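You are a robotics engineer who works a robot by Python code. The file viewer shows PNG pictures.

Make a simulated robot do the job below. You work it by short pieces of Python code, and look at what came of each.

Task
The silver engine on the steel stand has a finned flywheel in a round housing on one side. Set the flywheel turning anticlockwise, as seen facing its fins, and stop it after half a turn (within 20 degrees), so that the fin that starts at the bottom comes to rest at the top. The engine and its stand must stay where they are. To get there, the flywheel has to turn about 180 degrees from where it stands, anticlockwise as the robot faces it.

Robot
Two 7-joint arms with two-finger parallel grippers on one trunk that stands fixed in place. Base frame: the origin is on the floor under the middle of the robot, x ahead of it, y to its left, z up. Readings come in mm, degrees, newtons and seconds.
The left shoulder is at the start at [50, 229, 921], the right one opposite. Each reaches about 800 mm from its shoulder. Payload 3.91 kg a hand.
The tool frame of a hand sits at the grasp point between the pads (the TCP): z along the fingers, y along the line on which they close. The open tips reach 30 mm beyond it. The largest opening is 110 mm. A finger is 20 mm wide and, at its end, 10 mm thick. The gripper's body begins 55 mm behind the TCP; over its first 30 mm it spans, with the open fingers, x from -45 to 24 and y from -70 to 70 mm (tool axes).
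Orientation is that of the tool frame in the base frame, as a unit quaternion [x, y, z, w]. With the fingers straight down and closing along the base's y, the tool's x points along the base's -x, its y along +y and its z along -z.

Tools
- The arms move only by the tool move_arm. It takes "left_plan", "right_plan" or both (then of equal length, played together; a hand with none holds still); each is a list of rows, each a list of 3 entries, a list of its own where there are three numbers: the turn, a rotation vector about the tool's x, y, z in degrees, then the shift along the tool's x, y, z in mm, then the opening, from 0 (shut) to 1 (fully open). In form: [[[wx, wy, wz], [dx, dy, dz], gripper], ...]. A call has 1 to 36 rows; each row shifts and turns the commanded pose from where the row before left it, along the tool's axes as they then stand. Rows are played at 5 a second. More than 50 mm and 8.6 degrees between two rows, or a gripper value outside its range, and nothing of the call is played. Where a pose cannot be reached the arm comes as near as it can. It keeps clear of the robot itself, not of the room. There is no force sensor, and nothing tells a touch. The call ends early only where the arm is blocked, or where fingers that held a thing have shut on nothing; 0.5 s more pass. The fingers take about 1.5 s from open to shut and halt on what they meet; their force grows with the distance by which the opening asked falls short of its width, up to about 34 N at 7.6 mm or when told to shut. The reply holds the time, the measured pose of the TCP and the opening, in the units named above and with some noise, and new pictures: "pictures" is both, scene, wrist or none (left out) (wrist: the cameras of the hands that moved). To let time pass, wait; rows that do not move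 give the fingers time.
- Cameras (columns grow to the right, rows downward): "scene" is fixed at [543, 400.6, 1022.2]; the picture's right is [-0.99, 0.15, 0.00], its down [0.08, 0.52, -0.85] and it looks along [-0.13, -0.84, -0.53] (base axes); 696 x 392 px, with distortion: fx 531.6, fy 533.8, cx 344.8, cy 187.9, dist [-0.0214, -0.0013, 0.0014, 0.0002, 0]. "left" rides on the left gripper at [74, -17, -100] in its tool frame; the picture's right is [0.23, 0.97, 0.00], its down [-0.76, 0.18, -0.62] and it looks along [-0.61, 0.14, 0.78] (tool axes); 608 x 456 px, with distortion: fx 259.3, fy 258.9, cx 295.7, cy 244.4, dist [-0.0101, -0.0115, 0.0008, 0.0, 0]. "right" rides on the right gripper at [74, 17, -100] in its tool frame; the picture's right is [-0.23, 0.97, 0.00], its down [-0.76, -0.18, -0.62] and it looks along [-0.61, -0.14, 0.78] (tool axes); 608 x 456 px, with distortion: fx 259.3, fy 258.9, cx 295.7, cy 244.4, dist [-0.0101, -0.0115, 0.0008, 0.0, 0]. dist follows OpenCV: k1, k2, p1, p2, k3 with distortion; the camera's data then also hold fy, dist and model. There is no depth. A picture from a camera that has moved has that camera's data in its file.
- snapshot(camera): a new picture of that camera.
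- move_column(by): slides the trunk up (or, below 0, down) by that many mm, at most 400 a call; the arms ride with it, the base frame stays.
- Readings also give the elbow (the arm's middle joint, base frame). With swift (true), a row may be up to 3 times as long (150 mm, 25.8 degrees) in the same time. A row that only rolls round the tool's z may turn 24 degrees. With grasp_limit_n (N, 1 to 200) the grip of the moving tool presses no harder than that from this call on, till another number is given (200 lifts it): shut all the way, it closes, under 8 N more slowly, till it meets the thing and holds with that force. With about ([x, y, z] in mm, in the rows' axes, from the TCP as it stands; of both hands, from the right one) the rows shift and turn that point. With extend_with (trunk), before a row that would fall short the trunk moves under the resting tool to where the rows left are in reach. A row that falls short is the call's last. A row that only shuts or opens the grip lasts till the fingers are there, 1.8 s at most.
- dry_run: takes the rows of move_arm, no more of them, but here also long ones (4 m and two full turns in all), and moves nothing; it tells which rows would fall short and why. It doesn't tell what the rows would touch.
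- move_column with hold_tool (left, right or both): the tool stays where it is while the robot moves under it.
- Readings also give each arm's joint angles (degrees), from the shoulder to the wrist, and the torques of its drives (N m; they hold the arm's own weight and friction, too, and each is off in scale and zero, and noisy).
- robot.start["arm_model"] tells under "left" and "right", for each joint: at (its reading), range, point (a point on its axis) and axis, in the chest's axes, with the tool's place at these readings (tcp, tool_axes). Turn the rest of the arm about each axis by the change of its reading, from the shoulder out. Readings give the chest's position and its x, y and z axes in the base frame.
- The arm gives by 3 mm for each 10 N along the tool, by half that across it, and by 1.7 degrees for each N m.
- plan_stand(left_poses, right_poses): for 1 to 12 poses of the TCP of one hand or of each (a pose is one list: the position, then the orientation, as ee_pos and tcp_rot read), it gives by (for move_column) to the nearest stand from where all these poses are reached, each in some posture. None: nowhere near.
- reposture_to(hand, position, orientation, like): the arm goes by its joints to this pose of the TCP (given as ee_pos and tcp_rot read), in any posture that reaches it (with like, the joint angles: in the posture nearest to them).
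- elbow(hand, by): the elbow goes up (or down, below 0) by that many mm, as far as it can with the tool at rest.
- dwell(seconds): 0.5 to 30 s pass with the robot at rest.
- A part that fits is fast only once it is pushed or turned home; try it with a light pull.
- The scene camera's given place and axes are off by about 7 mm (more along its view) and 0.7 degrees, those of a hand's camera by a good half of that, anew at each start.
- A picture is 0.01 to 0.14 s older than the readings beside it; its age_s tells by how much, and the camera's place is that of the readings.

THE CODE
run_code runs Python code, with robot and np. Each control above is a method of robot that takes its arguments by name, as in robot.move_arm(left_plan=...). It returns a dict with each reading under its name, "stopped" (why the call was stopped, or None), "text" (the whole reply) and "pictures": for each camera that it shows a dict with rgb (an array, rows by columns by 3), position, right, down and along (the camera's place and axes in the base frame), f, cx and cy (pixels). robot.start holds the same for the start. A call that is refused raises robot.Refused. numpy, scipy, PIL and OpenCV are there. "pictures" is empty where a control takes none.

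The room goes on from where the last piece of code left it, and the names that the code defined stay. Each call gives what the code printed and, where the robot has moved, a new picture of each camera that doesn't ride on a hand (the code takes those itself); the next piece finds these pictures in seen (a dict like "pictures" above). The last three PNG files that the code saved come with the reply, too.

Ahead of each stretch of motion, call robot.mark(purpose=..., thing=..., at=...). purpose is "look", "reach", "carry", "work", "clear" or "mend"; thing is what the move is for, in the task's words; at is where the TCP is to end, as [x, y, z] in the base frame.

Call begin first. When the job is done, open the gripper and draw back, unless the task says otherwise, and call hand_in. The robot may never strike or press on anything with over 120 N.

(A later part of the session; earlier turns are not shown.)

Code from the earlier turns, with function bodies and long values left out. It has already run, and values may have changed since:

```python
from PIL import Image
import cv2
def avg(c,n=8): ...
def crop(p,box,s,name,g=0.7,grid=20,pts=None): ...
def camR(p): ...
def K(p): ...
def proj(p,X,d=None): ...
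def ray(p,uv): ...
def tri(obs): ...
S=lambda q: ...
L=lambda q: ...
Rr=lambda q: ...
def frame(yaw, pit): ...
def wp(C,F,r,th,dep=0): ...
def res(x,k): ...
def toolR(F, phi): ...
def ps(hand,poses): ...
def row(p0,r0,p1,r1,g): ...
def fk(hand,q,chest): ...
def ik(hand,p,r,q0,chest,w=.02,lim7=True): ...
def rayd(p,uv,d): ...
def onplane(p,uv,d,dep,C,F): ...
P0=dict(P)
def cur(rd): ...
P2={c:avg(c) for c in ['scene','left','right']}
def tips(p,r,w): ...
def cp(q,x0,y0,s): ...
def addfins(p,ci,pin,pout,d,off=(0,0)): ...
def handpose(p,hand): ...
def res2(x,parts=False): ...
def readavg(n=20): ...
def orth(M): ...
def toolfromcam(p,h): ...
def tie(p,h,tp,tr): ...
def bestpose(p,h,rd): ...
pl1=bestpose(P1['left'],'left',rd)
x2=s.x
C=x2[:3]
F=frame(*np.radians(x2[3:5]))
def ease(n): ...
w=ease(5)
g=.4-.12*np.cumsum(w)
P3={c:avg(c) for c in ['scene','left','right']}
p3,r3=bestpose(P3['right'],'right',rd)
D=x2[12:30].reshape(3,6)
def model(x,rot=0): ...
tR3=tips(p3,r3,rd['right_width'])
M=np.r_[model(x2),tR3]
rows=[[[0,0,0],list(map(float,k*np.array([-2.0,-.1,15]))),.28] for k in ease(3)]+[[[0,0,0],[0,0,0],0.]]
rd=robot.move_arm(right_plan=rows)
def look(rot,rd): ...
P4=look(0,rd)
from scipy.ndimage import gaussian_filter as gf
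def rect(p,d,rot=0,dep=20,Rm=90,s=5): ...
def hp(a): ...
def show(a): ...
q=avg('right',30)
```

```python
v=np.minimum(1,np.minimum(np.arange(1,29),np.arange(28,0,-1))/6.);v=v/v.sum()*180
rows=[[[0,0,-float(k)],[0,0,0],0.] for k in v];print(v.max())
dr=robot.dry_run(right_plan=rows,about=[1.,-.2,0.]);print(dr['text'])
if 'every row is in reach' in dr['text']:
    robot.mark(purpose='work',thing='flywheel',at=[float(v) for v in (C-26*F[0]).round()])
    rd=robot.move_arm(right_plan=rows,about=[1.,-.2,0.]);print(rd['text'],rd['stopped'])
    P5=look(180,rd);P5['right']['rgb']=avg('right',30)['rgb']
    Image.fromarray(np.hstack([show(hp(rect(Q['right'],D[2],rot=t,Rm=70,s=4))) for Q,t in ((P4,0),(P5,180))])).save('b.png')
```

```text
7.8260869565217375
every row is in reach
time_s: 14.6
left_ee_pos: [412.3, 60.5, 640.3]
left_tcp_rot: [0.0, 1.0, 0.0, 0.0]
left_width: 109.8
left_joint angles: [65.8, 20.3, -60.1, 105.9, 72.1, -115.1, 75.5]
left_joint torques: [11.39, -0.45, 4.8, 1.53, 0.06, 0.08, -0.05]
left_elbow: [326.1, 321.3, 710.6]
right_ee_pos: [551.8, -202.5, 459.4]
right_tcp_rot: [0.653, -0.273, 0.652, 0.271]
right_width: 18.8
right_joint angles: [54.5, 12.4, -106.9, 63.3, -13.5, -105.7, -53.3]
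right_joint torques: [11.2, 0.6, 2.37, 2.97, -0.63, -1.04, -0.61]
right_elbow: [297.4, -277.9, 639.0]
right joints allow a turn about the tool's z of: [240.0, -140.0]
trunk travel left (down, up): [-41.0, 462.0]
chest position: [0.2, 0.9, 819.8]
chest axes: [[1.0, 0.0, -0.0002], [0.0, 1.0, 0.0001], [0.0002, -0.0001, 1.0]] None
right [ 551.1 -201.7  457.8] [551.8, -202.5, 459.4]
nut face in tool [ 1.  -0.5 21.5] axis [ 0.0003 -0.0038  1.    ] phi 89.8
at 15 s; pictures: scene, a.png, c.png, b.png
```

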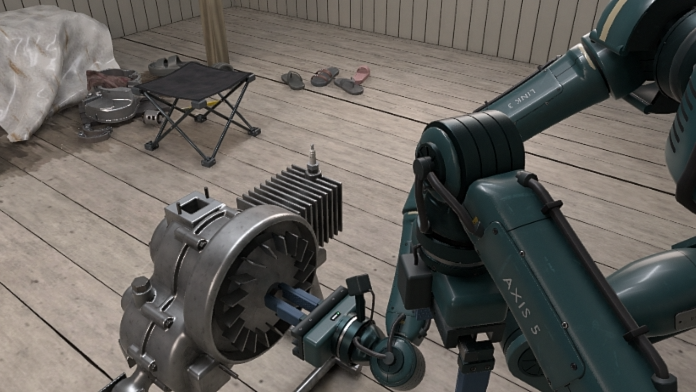

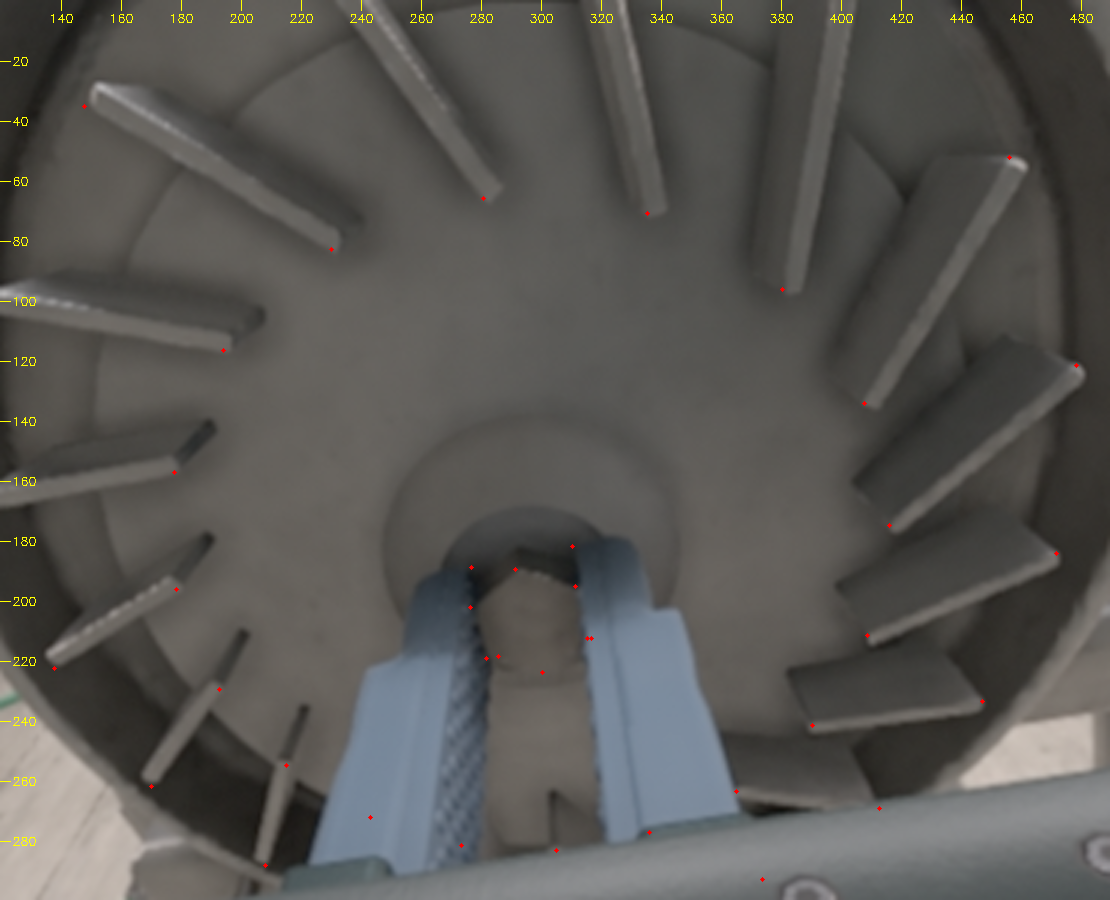

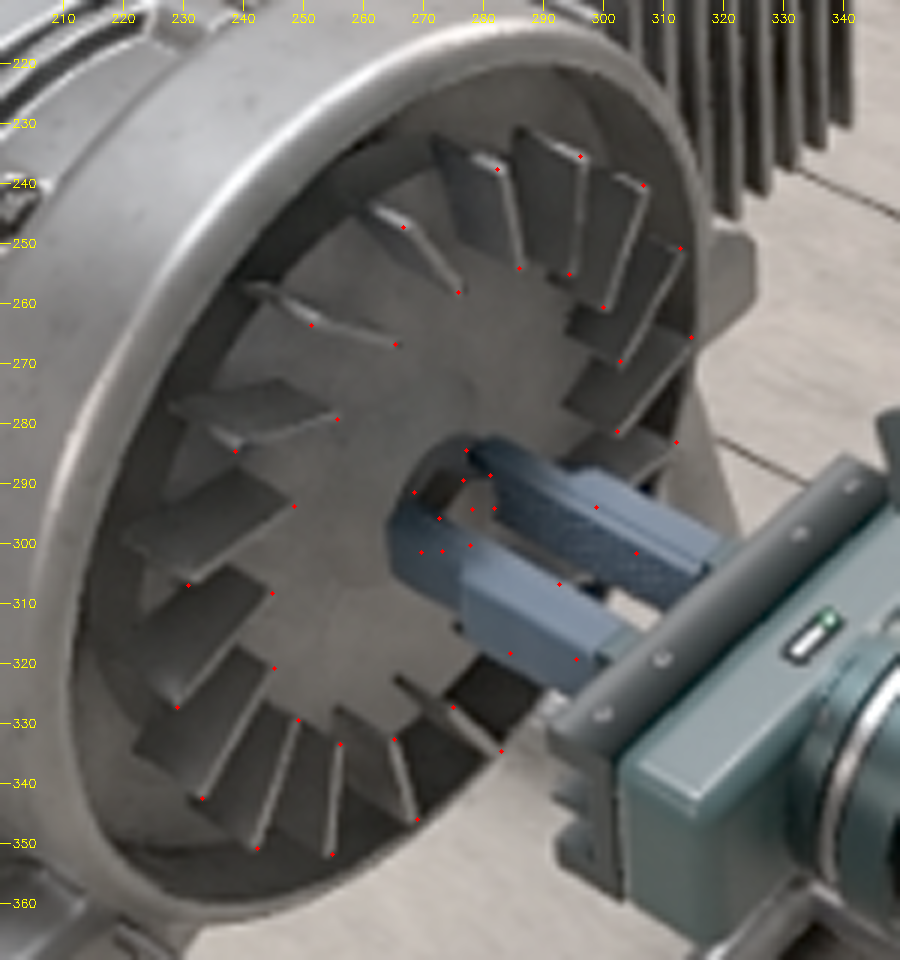

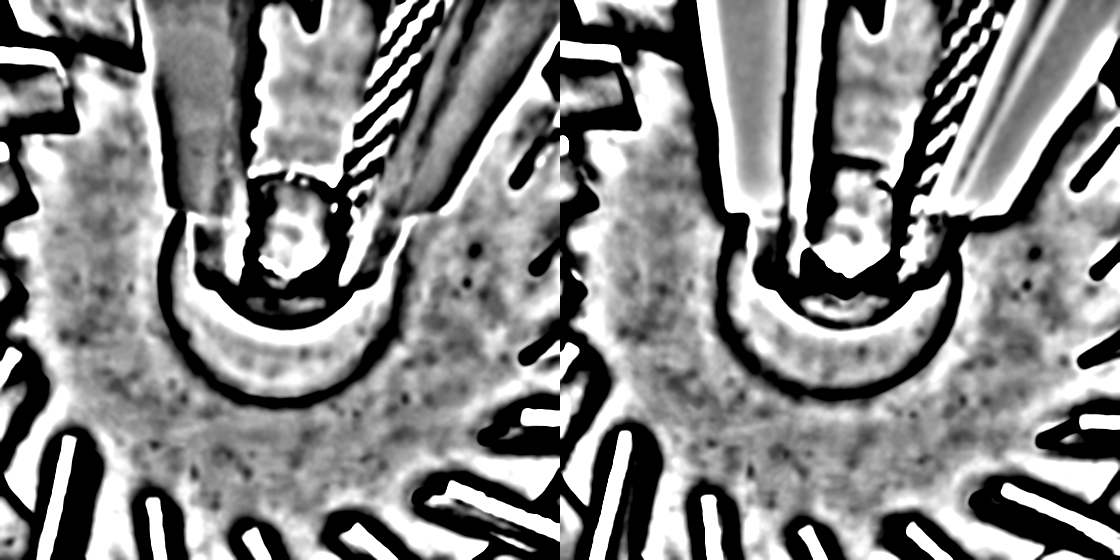

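```python
w=ease(8);g=.35+.65*np.cumsum(w)
rows=[[[0,0,0],[0,0,0],.35]]+[[[0,0,0],[0,0,-float(80*k)],float(min(1,gg))] for k,gg in zip(w,g)]
dr=robot.dry_run(right_plan=rows);print(dr['text'])
if 'every row is in reach' in dr['text']:
    robot.mark(purpose='clear',thing='flywheel',at=[float(v) for v in (C-106*F[0]).round()])
    rd=robot.move_arm(right_plan=rows);print(rd['stopped'])
    A=avg('scene')
    rd=robot.dwell(seconds=1.5);print(rd['text'])
    P6=look(180,rd);P6['right']['rgb']=avg('right',30)['rgb']
    Image.fromarray(np.hstack([show(hp(rect(Q['right'],D[2],rot=0,Rm=70,s=4))) for Q in (P2,P6)])).save('b.png')
    gs=lambda p,b:p['rgb'][b[1]:b[3],b[0]:b[2]].mean(2)
    print('wheel drift px',cv2.phaseCorrelate(gs(A,(240,230,310,280)),gs(P6['scene'],(240,230,310,280))))
    print('engine shift px',cv2.phaseCorrelate(gs(P0['scene'],(125,230,205,380)),gs(P6['scene'],(125,230,205,380))),cv2.phaseCorrelate(gs(P0['scene'],(255,165,340,205)),gs(P6['scene'],(255,165,340,205))))
```

```text
every row is in reach
None
time_s: 18.5
left_ee_pos: [412.3, 60.6, 640.3]
left_tcp_rot: [0.0, 1.0, 0.0, 0.0]
left_width: 109.8
left_joint angles: [65.8, 20.3, -60.1, 105.9, 72.1, -115.1, 75.5]
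left_joint torques: [10.87, -0.12, 4.9, 1.9, -0.05, 0.05, -0.04]
left_elbow: [324.9, 319.0, 706.4]
right_ee_pos: [495.0, -144.8, 458.1]
right_tcp_rot: [0.655, -0.268, 0.652, 0.272]
right_width: 109.6
right_joint angles: [46.4, 9.0, -99.5, 69.2, -24.6, -115.2, -60.3]
right_joint torques: [9.97, -0.97, 2.76, 3.87, -0.86, -0.44, -0.08]
right_elbow: [270.1, -258.5, 603.2]
trunk travel left (down, up): [-41.0, 462.0]
chest position: [0.1, 0.9, 819.6]
chest axes: [[1.0, 0.0, 0.0], [0.0, 1.0, 0.0], [0.0, 0.0, 1.0]]
right [ 495.2 -145.9  458. ] [495.0, -144.8, 458.1]
nut face in tool [  1.6  -0.1 101.5] axis [-0.0001 -0.0001  1.    ] phi 90.4
wheel drift px ((0.013152514680442096, 0.019434964002993382), 1.000414694194356)
engine shift px ((0.003168772914627027, 0.007798444994165266), 0.996527281414282) ((0.009611168026275152, -0.007178558770128518), 1.0002749819875252)
at 19 s; pictures: scene, a.png, c.png, b.png
```

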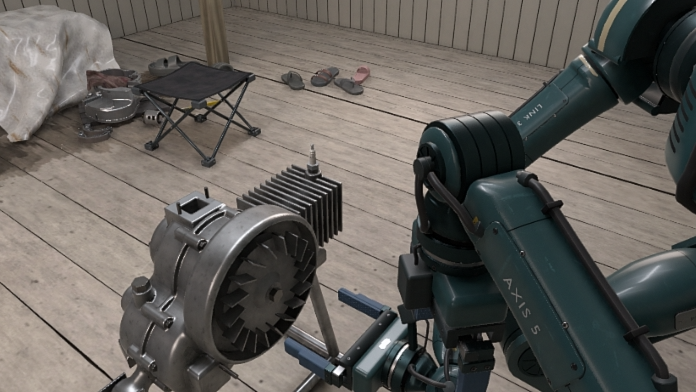

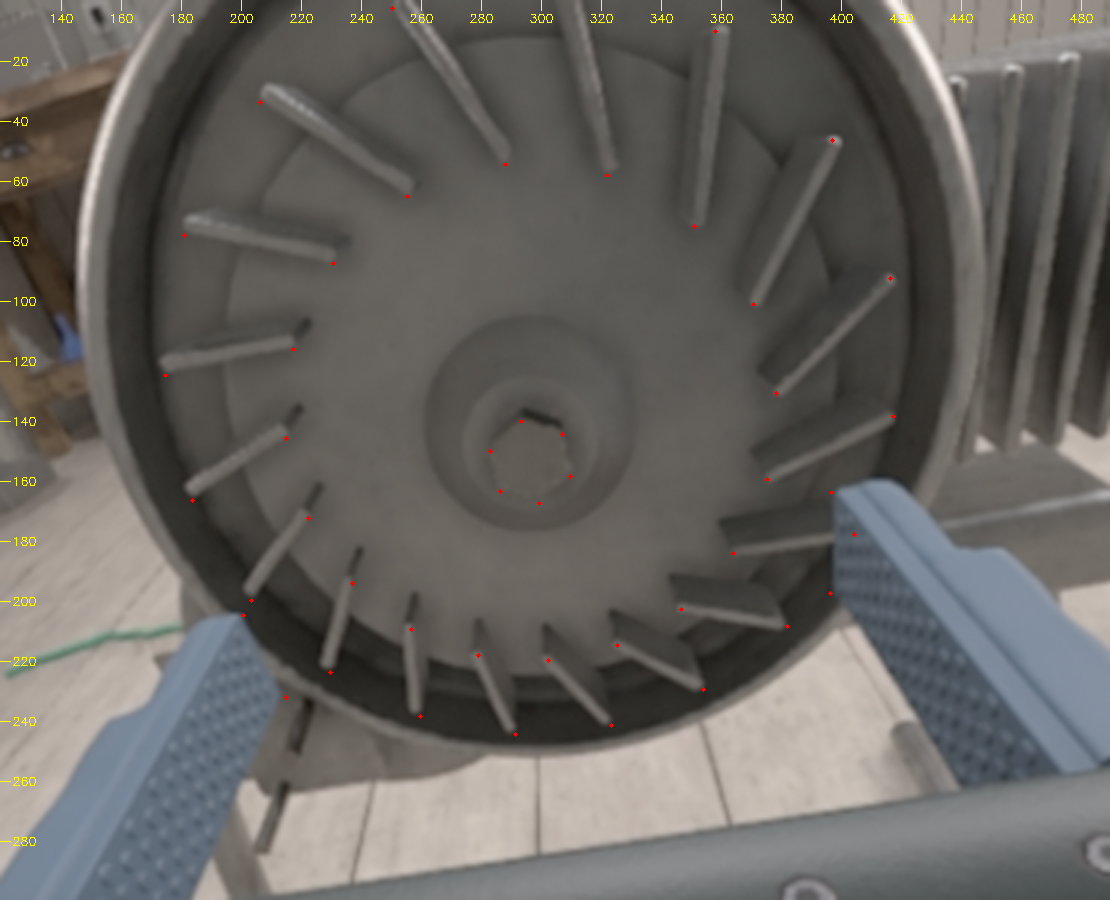

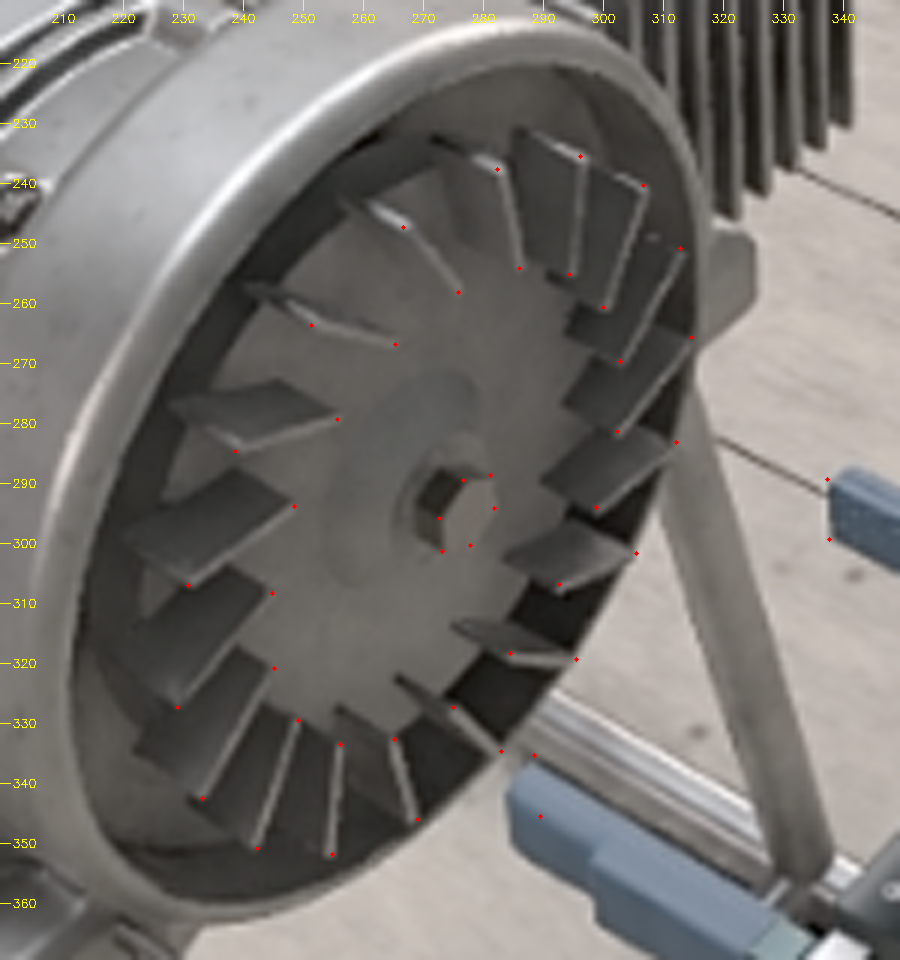

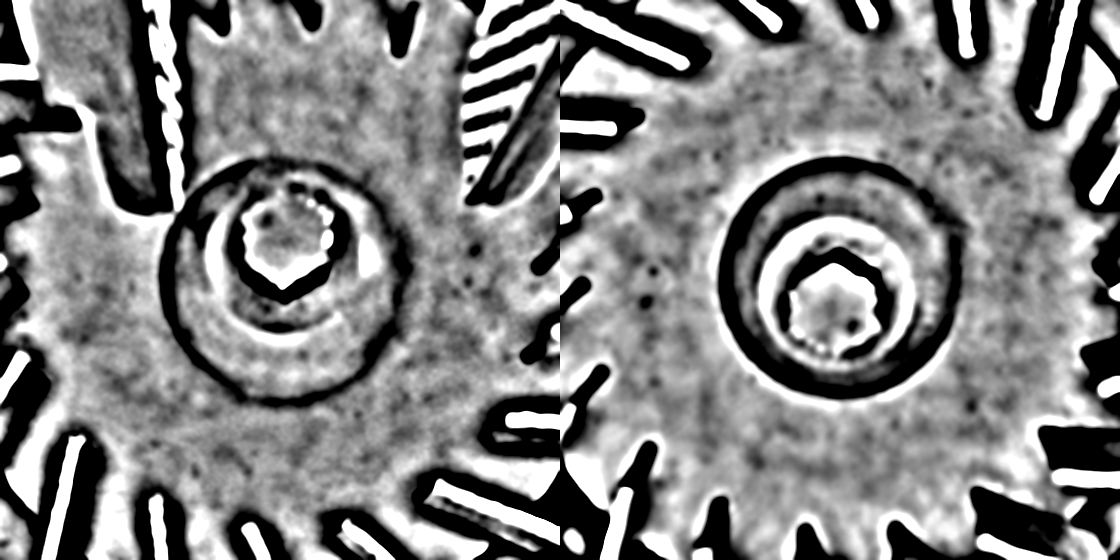

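Request:
hand_in()

```text
Handed in.
```

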